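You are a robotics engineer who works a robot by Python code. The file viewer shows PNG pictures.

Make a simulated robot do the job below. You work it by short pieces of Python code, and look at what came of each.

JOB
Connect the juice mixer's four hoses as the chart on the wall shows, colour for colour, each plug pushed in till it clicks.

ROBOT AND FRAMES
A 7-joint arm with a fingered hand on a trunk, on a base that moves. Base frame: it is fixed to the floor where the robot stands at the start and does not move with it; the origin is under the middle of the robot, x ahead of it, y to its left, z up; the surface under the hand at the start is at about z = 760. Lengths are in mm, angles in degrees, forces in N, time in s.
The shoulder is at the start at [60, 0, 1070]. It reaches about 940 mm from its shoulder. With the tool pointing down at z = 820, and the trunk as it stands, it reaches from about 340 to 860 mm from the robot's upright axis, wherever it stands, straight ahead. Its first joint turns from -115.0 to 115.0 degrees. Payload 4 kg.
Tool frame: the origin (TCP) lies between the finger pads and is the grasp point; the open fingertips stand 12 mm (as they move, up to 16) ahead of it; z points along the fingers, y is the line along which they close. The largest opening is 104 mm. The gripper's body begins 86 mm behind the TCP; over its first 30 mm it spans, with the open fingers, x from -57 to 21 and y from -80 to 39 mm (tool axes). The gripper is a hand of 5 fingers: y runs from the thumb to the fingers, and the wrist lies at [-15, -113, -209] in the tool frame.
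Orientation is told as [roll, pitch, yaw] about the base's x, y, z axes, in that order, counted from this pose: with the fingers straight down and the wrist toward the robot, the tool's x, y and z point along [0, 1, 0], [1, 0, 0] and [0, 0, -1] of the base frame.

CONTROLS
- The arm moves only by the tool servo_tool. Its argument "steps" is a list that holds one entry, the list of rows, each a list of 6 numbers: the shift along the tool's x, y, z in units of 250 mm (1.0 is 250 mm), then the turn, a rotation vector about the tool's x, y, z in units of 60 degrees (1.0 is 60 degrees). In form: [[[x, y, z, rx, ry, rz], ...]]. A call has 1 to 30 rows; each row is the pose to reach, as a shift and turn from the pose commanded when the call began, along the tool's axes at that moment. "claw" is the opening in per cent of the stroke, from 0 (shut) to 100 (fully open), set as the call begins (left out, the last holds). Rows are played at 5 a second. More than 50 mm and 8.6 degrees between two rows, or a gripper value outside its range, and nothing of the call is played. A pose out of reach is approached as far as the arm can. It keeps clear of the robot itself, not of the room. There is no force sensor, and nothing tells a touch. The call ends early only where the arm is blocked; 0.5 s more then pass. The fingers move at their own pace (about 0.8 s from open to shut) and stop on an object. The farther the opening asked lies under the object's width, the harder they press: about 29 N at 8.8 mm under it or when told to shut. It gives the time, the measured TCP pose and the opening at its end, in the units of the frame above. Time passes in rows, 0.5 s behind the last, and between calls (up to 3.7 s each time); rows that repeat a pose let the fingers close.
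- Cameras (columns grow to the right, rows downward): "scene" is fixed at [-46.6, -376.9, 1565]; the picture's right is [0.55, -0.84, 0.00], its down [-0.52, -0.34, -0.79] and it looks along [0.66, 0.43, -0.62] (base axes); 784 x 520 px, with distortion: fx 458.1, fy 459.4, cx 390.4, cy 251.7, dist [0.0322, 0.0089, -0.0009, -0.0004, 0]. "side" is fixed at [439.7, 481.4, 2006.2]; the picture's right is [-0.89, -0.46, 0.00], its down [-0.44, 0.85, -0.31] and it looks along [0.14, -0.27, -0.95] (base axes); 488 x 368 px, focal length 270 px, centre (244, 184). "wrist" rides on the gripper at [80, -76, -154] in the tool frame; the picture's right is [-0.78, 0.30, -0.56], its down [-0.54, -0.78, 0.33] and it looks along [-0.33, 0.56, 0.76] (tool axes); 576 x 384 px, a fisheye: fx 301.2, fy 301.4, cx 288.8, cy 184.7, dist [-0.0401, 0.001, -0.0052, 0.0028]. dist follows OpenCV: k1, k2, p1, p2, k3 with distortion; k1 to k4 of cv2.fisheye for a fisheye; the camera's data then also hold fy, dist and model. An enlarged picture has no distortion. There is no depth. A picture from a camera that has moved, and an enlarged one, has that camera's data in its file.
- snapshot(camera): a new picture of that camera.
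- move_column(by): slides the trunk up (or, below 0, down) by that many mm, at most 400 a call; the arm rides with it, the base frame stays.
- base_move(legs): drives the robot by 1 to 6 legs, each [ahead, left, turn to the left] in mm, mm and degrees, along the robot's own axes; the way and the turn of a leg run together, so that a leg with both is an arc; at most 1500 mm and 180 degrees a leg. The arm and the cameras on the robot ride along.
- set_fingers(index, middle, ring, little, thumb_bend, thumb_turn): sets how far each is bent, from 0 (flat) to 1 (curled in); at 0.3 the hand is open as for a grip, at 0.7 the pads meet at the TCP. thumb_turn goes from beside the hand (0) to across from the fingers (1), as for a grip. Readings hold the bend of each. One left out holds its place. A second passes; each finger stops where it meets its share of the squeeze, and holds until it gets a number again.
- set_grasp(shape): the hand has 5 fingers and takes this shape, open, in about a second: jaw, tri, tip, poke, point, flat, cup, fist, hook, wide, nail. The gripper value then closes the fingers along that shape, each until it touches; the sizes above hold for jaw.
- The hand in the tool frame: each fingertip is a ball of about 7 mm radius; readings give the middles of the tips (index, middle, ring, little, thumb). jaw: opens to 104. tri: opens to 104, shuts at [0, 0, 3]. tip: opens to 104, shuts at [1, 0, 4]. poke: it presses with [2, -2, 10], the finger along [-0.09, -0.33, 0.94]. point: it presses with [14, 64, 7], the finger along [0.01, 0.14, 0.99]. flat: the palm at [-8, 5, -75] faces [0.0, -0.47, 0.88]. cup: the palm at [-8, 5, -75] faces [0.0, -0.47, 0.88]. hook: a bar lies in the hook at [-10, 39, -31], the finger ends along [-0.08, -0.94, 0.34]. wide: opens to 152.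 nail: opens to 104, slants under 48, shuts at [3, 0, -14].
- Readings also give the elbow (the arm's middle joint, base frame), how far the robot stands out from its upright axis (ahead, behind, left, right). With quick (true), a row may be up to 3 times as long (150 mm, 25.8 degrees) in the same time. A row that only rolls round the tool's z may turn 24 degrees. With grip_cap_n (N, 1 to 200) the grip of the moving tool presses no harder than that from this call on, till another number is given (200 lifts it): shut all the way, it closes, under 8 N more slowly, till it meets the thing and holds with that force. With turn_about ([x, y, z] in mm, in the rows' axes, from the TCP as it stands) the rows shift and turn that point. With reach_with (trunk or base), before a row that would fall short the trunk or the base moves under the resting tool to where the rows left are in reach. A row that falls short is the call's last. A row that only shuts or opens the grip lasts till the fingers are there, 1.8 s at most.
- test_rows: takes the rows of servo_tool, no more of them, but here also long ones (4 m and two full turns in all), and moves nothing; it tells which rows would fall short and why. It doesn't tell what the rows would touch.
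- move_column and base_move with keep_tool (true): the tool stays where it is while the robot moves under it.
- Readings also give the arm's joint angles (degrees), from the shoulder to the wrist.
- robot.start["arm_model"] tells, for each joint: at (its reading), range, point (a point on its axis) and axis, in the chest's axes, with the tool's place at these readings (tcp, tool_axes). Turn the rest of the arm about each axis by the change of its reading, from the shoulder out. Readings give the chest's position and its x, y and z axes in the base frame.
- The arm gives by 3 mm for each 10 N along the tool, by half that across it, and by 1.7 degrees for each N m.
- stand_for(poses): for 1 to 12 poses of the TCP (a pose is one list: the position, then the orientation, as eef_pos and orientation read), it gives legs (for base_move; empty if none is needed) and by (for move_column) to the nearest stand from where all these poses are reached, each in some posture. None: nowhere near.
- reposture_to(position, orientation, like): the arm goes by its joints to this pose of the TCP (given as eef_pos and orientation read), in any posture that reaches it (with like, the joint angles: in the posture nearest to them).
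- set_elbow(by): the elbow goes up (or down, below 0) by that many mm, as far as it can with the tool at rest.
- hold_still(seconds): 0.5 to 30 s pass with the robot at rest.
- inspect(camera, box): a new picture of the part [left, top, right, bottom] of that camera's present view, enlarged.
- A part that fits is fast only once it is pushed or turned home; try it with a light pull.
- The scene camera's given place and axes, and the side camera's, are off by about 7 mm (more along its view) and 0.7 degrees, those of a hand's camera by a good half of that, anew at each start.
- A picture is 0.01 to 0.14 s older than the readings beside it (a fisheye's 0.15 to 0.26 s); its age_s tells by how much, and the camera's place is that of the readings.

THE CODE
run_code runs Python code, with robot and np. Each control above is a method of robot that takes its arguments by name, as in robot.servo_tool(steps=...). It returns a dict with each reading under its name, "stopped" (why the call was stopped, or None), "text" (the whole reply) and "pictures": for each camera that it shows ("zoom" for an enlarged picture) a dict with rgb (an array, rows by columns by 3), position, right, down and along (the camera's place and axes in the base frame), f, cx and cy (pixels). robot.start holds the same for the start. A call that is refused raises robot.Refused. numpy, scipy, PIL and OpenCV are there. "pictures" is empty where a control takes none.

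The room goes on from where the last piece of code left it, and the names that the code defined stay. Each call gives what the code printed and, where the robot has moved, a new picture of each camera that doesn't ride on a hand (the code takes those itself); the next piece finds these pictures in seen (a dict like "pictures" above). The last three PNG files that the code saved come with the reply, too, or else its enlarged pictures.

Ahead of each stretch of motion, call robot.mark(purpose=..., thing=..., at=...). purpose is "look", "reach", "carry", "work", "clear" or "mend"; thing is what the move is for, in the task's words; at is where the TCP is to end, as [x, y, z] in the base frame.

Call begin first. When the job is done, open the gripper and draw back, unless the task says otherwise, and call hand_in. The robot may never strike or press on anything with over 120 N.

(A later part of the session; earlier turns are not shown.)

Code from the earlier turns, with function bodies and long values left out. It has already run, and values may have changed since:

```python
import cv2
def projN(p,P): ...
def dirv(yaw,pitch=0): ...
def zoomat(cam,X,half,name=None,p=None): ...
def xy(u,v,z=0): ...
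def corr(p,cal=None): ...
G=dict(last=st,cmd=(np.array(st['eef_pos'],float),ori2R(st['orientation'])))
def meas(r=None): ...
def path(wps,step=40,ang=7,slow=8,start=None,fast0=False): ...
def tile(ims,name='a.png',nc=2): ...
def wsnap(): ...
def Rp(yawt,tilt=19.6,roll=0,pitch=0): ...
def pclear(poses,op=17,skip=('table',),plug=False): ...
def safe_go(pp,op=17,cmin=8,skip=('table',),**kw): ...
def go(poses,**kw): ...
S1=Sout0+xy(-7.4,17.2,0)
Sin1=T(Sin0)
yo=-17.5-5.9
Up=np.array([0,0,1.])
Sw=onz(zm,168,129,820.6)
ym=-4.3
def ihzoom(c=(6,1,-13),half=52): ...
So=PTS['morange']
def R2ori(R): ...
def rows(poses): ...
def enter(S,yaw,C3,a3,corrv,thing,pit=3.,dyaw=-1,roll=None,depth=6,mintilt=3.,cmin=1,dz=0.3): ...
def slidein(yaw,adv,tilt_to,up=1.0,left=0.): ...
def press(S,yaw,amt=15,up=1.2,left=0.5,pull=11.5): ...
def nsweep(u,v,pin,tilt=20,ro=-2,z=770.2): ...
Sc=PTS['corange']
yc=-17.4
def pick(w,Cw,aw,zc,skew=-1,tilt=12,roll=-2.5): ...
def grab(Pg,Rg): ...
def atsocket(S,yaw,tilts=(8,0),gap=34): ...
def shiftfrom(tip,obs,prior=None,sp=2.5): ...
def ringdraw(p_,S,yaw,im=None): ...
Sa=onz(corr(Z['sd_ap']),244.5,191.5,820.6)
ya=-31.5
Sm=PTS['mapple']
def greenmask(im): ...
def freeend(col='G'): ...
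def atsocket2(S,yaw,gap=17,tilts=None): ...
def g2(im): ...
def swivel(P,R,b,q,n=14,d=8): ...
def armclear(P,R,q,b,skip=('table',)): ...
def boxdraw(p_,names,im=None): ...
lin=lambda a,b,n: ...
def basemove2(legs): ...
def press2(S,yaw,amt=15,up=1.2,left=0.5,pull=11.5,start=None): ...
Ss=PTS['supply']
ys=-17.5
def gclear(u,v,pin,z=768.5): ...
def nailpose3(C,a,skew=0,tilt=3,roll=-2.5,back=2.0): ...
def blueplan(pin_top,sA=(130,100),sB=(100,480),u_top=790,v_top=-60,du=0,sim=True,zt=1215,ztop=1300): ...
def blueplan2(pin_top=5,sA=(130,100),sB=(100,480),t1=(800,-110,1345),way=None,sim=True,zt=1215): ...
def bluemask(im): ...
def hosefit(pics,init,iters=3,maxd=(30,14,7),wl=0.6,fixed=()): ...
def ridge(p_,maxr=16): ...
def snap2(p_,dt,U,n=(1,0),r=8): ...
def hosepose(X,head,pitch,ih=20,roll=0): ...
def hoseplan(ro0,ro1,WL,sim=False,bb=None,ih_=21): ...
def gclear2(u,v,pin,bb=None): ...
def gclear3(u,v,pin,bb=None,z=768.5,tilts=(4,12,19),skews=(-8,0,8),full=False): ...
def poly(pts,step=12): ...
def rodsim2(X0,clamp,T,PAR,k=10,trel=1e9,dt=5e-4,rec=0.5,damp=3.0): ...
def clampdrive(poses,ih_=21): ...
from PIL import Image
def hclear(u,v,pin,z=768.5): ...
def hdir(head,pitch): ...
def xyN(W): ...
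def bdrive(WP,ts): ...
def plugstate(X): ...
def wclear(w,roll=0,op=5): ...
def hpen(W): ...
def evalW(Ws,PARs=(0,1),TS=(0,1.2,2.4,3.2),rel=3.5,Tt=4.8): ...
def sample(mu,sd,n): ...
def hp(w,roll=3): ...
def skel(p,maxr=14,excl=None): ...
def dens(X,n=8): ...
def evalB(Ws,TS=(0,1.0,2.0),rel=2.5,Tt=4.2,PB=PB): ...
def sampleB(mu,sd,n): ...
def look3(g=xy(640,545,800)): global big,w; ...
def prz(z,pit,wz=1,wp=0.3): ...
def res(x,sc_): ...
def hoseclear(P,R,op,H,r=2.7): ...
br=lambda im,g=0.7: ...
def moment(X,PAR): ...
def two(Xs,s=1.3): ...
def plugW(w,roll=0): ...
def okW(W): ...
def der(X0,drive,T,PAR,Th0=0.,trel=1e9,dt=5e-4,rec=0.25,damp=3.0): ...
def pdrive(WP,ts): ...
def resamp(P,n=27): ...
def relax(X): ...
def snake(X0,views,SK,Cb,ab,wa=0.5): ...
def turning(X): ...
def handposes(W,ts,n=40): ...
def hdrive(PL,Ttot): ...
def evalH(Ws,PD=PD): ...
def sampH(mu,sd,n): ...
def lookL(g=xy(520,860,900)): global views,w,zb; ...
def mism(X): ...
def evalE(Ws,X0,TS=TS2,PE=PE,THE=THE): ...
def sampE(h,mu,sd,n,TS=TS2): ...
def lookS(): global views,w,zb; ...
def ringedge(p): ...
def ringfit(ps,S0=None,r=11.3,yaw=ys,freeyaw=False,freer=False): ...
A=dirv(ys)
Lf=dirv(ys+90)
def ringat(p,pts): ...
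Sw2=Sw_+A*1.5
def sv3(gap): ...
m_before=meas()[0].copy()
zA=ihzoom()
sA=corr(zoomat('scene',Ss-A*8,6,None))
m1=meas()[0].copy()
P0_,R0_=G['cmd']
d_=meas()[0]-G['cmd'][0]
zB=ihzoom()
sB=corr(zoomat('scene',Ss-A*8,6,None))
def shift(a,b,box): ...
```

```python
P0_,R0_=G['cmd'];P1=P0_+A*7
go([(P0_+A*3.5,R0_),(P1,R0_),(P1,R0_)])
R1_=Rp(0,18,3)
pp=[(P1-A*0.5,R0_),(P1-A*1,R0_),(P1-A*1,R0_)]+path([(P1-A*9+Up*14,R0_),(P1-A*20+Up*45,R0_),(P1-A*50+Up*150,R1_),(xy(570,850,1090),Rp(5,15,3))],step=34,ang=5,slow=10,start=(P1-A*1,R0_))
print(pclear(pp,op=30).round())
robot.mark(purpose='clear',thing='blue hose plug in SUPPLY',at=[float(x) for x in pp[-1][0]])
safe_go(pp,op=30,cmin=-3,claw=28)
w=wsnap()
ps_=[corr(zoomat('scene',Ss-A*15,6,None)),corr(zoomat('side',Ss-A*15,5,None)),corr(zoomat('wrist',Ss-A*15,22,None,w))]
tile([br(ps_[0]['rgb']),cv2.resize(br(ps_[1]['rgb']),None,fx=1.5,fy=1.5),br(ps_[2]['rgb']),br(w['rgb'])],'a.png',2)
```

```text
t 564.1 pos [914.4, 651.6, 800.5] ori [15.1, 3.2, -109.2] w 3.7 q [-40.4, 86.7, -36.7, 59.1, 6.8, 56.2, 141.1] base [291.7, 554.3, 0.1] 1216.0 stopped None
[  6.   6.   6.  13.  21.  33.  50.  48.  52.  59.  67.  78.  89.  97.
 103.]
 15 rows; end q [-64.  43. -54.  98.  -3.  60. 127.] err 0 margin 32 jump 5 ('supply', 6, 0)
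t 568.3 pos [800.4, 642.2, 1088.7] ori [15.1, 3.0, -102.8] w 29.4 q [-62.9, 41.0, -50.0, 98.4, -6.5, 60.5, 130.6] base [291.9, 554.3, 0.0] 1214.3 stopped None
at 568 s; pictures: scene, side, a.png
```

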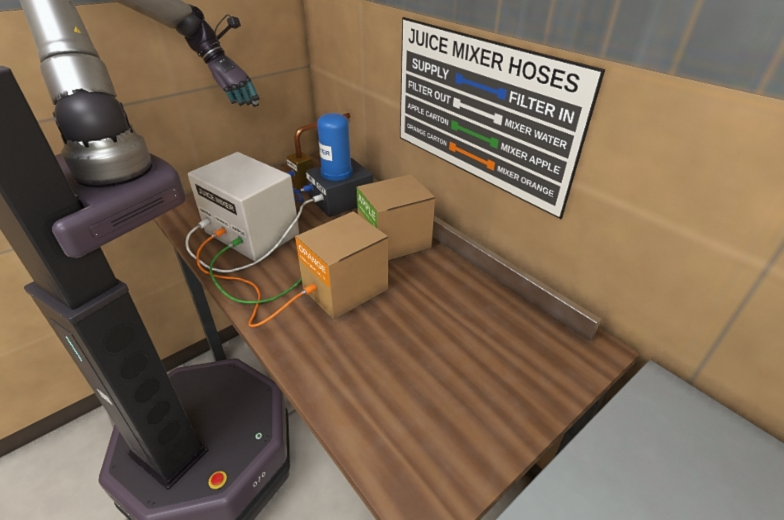

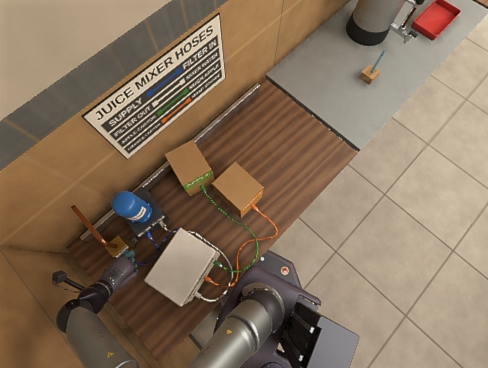

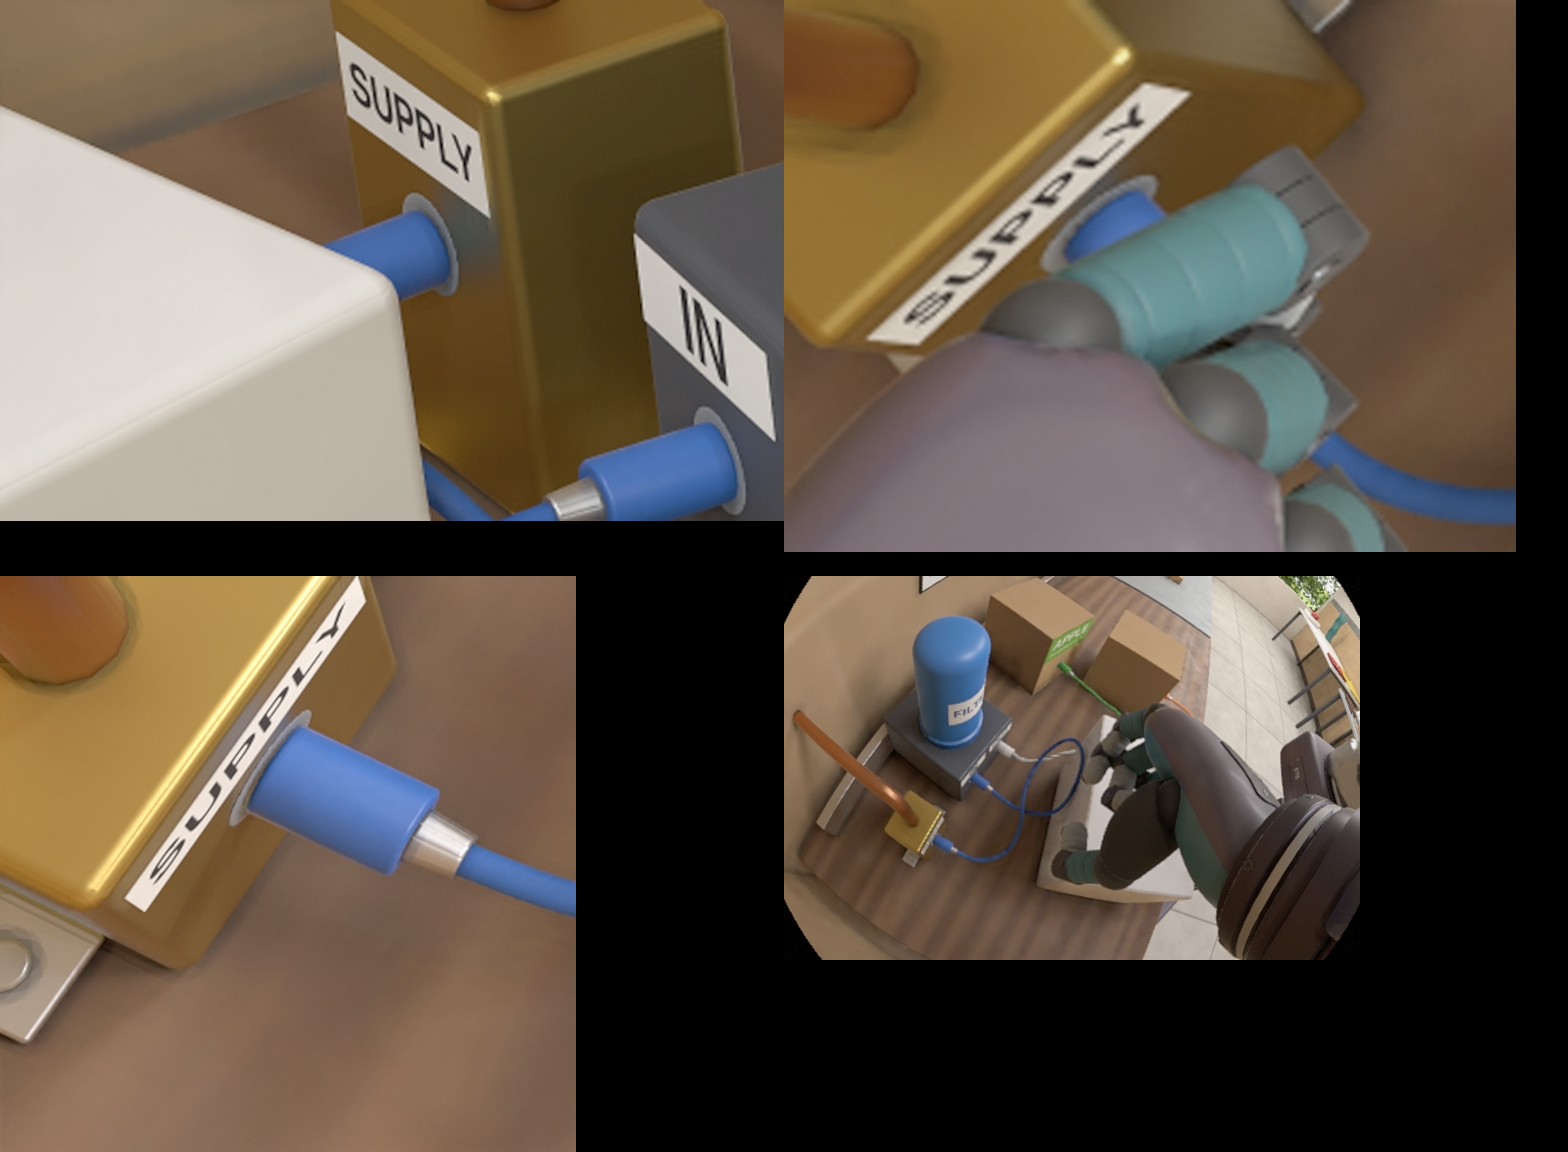

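```python
L_=[('SUPPLY',Ss,ys),('IN',Sin1,yo),('OUT',S1,yo),('WATER',Sw,ym),('M-ORANGE',So,ym),('M-APPLE',Sm,ym),('ORANGE CARTON',Sc,yc),('APPLE CARTON',Sa,ya)]
def crop(p,C,half_mm=38,n=380):
    u0=projN(p,C);k=p['f']/((C-p['position'])@p['along']);s=n/(2*half_mm*k)
    M=np.array([[s,0,n/2-s*u0[0]],[0,s,n/2-s*u0[1]]]);return cv2.warpAffine(br(p['rgb'],0.8),M,(n,n),flags=cv2.INTER_CUBIC)
ims=[];ims2=[]
for nm,S_,y_ in L_:
    C_=S_-dirv(y_)*12
    c1='wrist' if nm in('APPLE CARTON',) else 'scene';c2='wrist' if nm in('SUPPLY','IN','OUT') else 'side'
    for c_,dst in ((c1,ims),(c2,ims2)):
        p=corr(zoomat(c_,C_,{'scene':12,'side':8,'wrist':28}[c_],None,w) if c_=='wrist' else zoomat(c_,C_,{'scene':14,'side':9}[c_],None))
        im=np.ascontiguousarray(crop(p,C_));cv2.putText(im,nm+' / '+c_,(6,20),cv2.FONT_HERSHEY_SIMPLEX,0.55,(255,255,0),2);dst.append(im)
tile(ims+ims2,'a.png',4)
s0=robot.start['pictures'];now={c:robot.snapshot(camera=c)['pictures'][c]['rgb'] for c in ('scene','side')}
up=lambda im,k:cv2.resize(np.asarray(im),None,fx=k,fy=k,interpolation=cv2.INTER_CUBIC)
Image.fromarray(np.vstack([np.hstack([up(np.asarray(x)[10:370,150:630],1.9) for x in (s0['scene']['rgb'],now['scene'])]),np.hstack([up(np.asarray(x)[120:330,40:325],3.2) for x in (s0['side']['rgb'],now['side'])])])).save('b.png')
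```

```text
at 568 s; pictures: a.png, b.png
```

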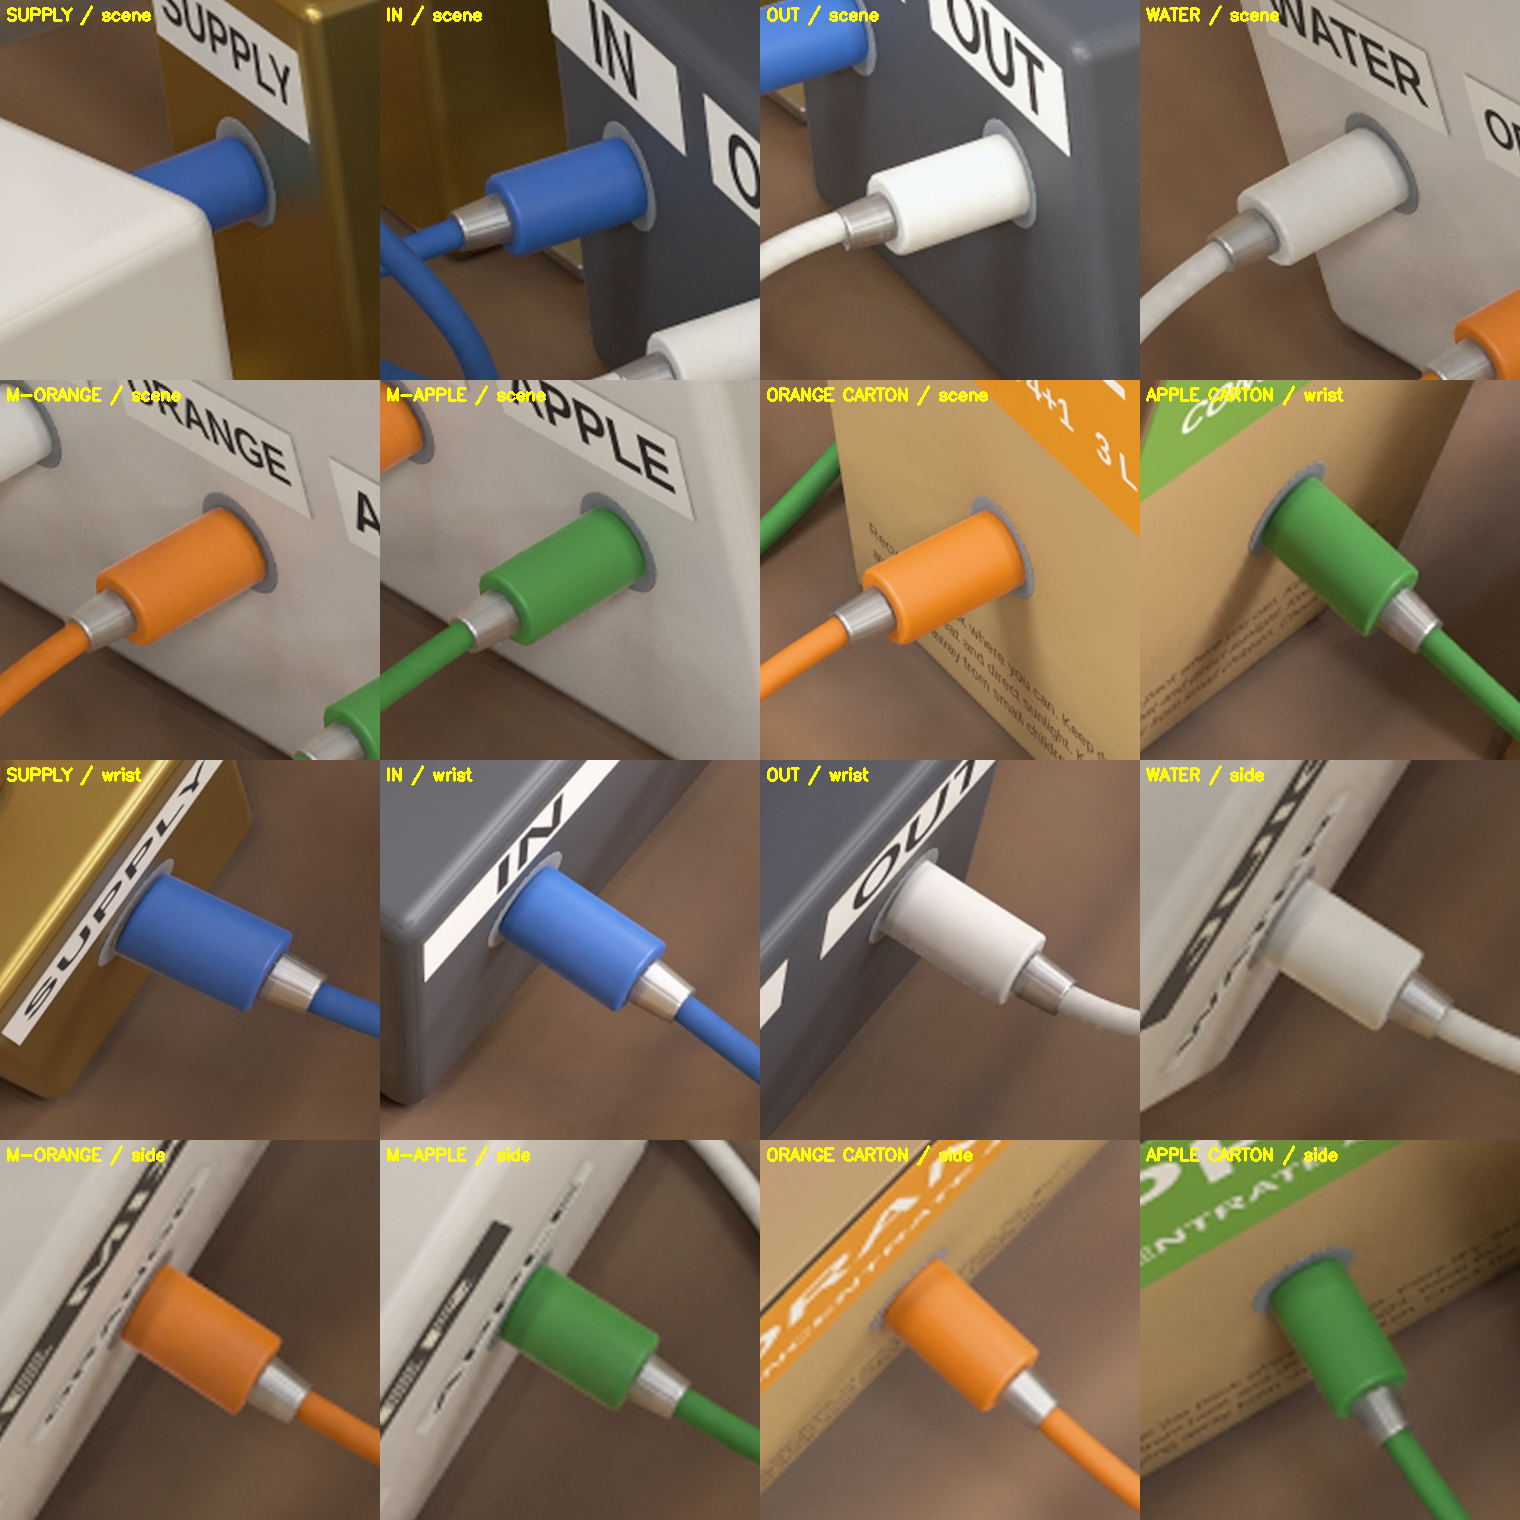

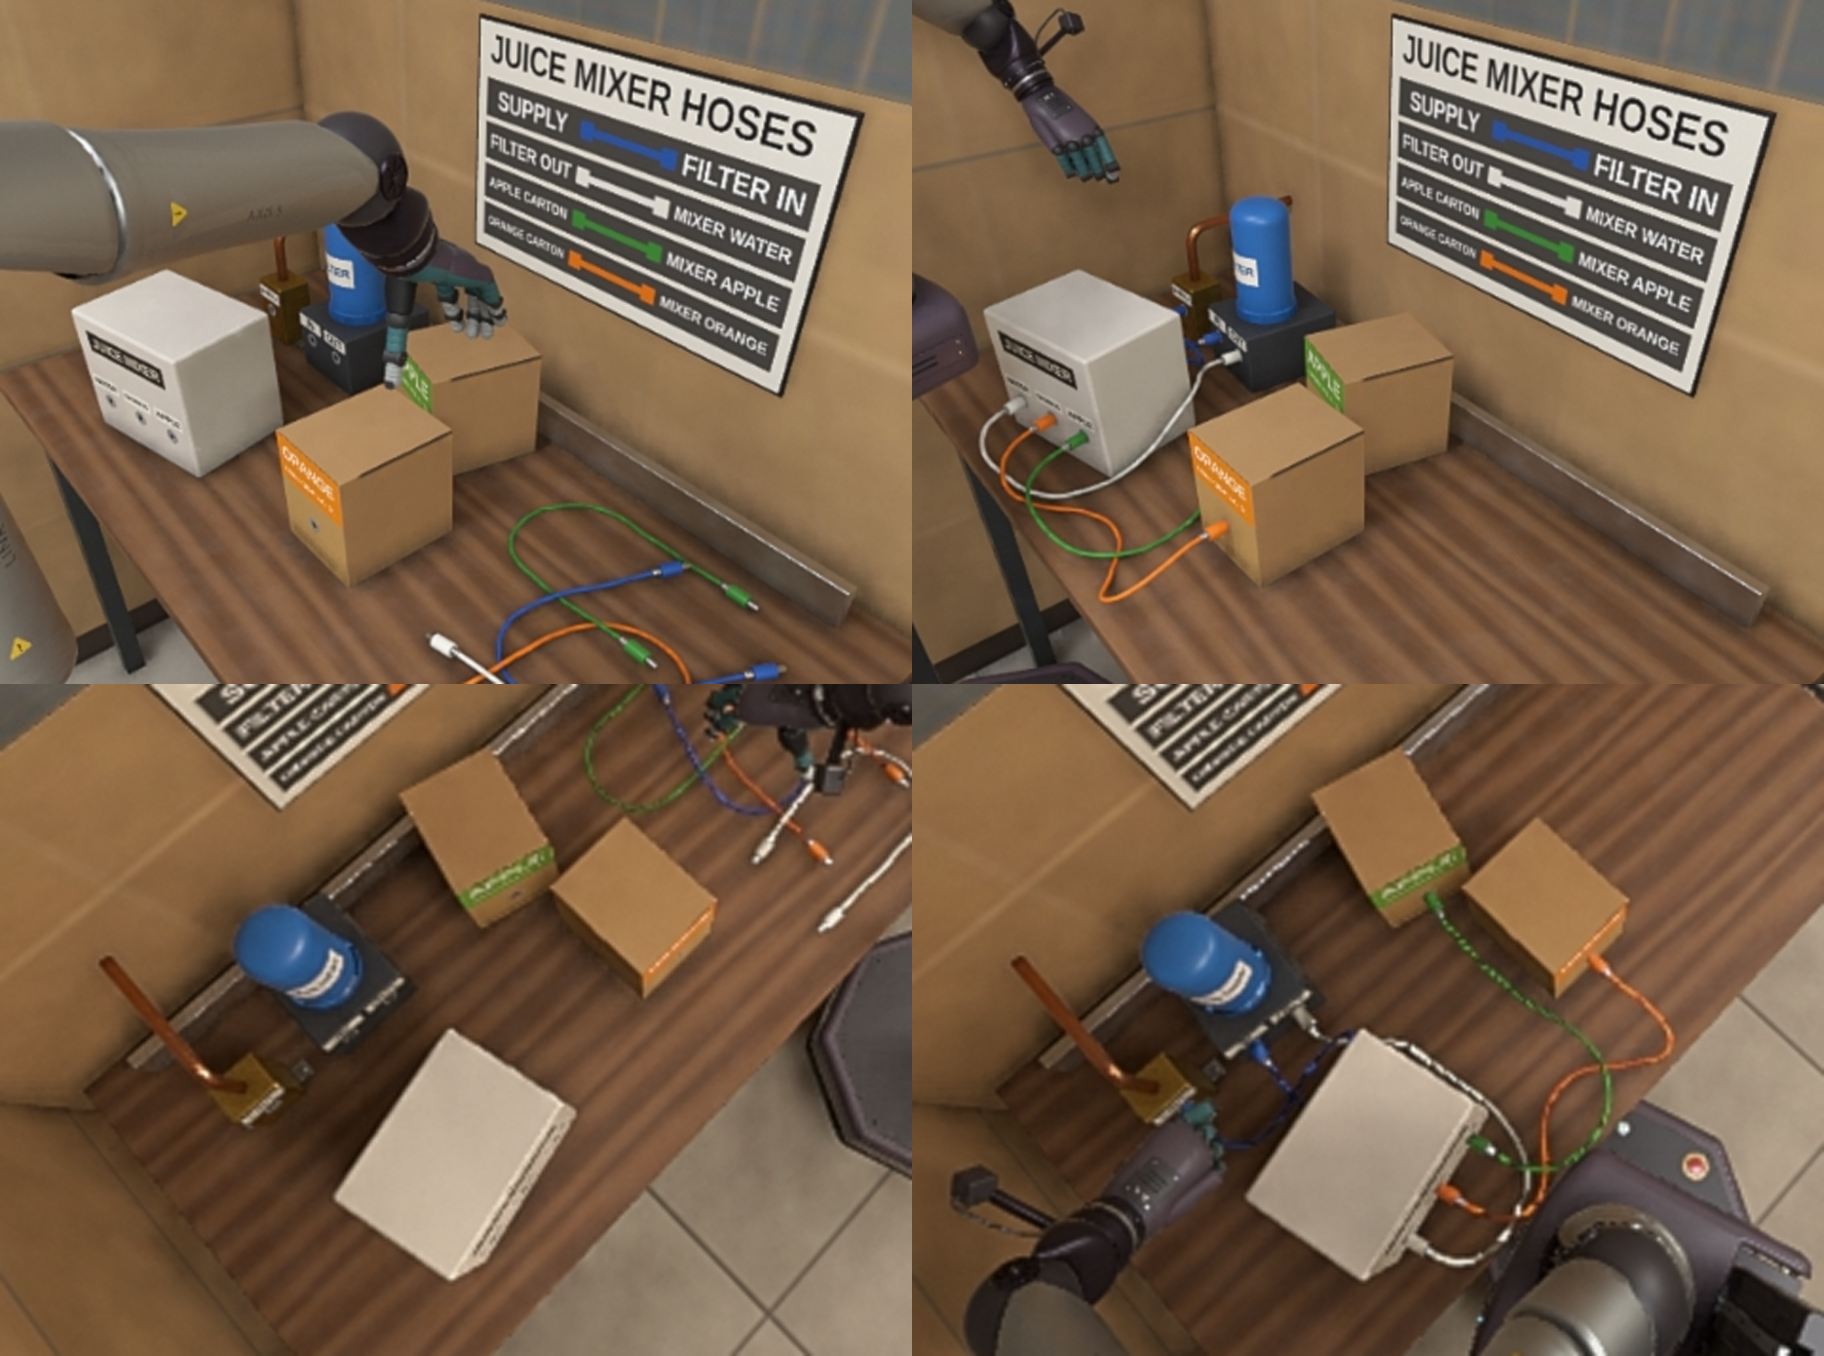

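```python
pp=path([(xy(535,835,1125),Rp(5,15,3))],step=20,ang=5,slow=8)
robot.mark(purpose='clear',thing='hoses',at=[float(x) for x in pp[-1][0]])
safe_go(pp,op=100,cmin=30,claw=100)
w=wsnap();Image.fromarray(cv2.resize(br(w['rgb'],0.85),None,fx=2,fy=2)).save('a.png')
```

```text
5 rows; end q [-70.  33. -55. 104. -10.  63. 132.] err 0 margin 40 jump 2 ('lwall', 104, 0)
t 569.7 pos [762.8, 636.2, 1125.1] ori [15.2, 3.0, -102.8] w 98.3 q [-70.2, 33.0, -54.6, 104.2, -10.7, 63.5, 132.4] base [291.9, 554.3, 0.0] 1214.3 stopped None
at 570 s; pictures: scene, side, a.png
```

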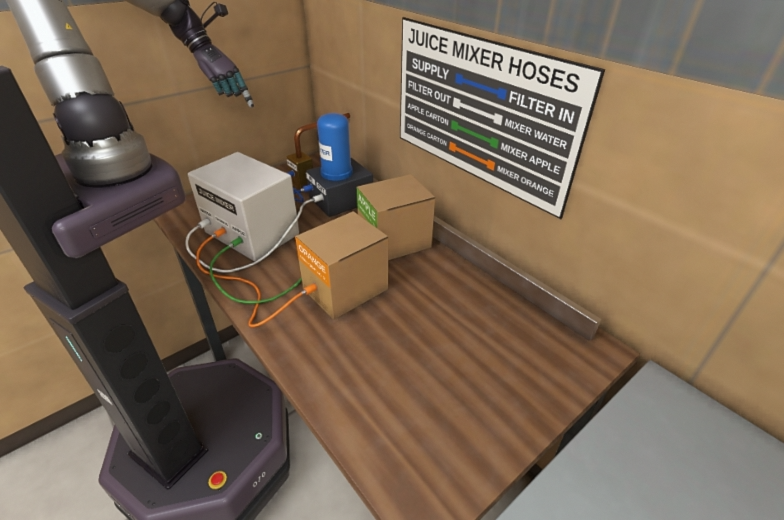

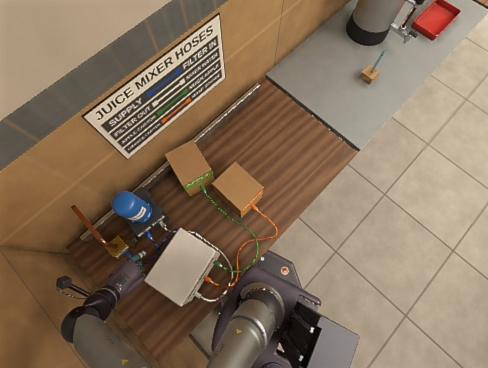

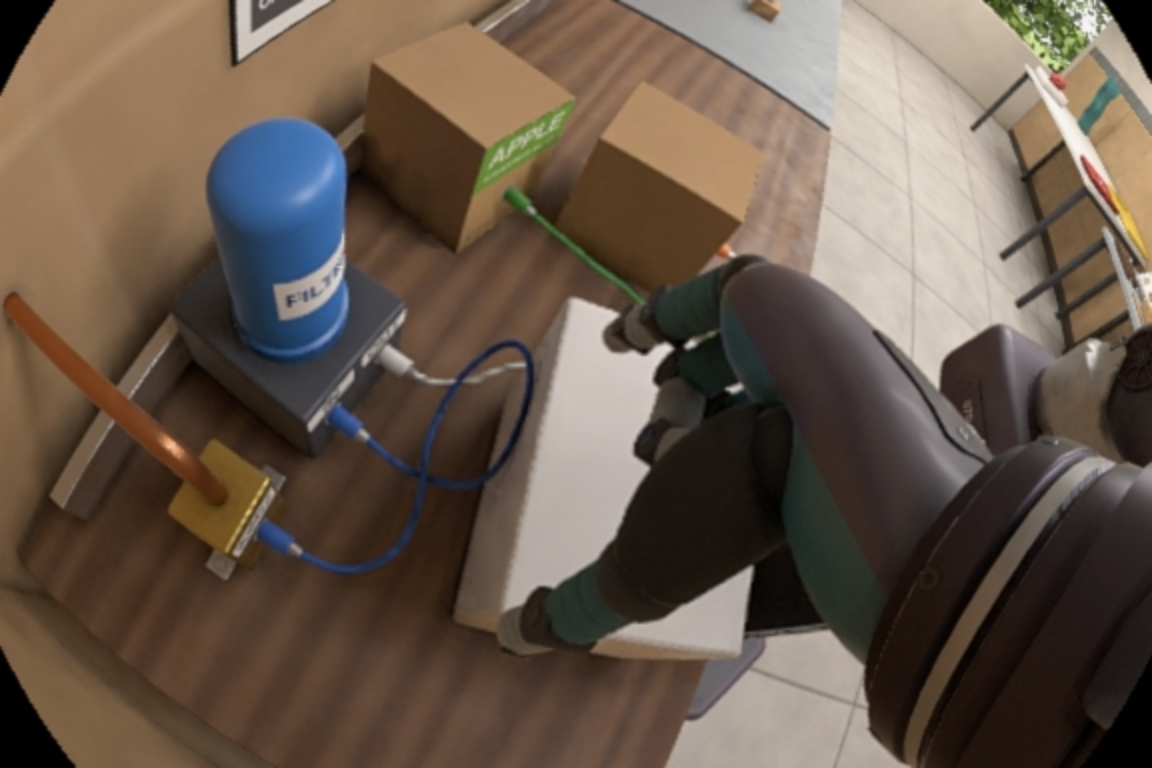

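Request:
hand_in()

```text
Handed in.
```

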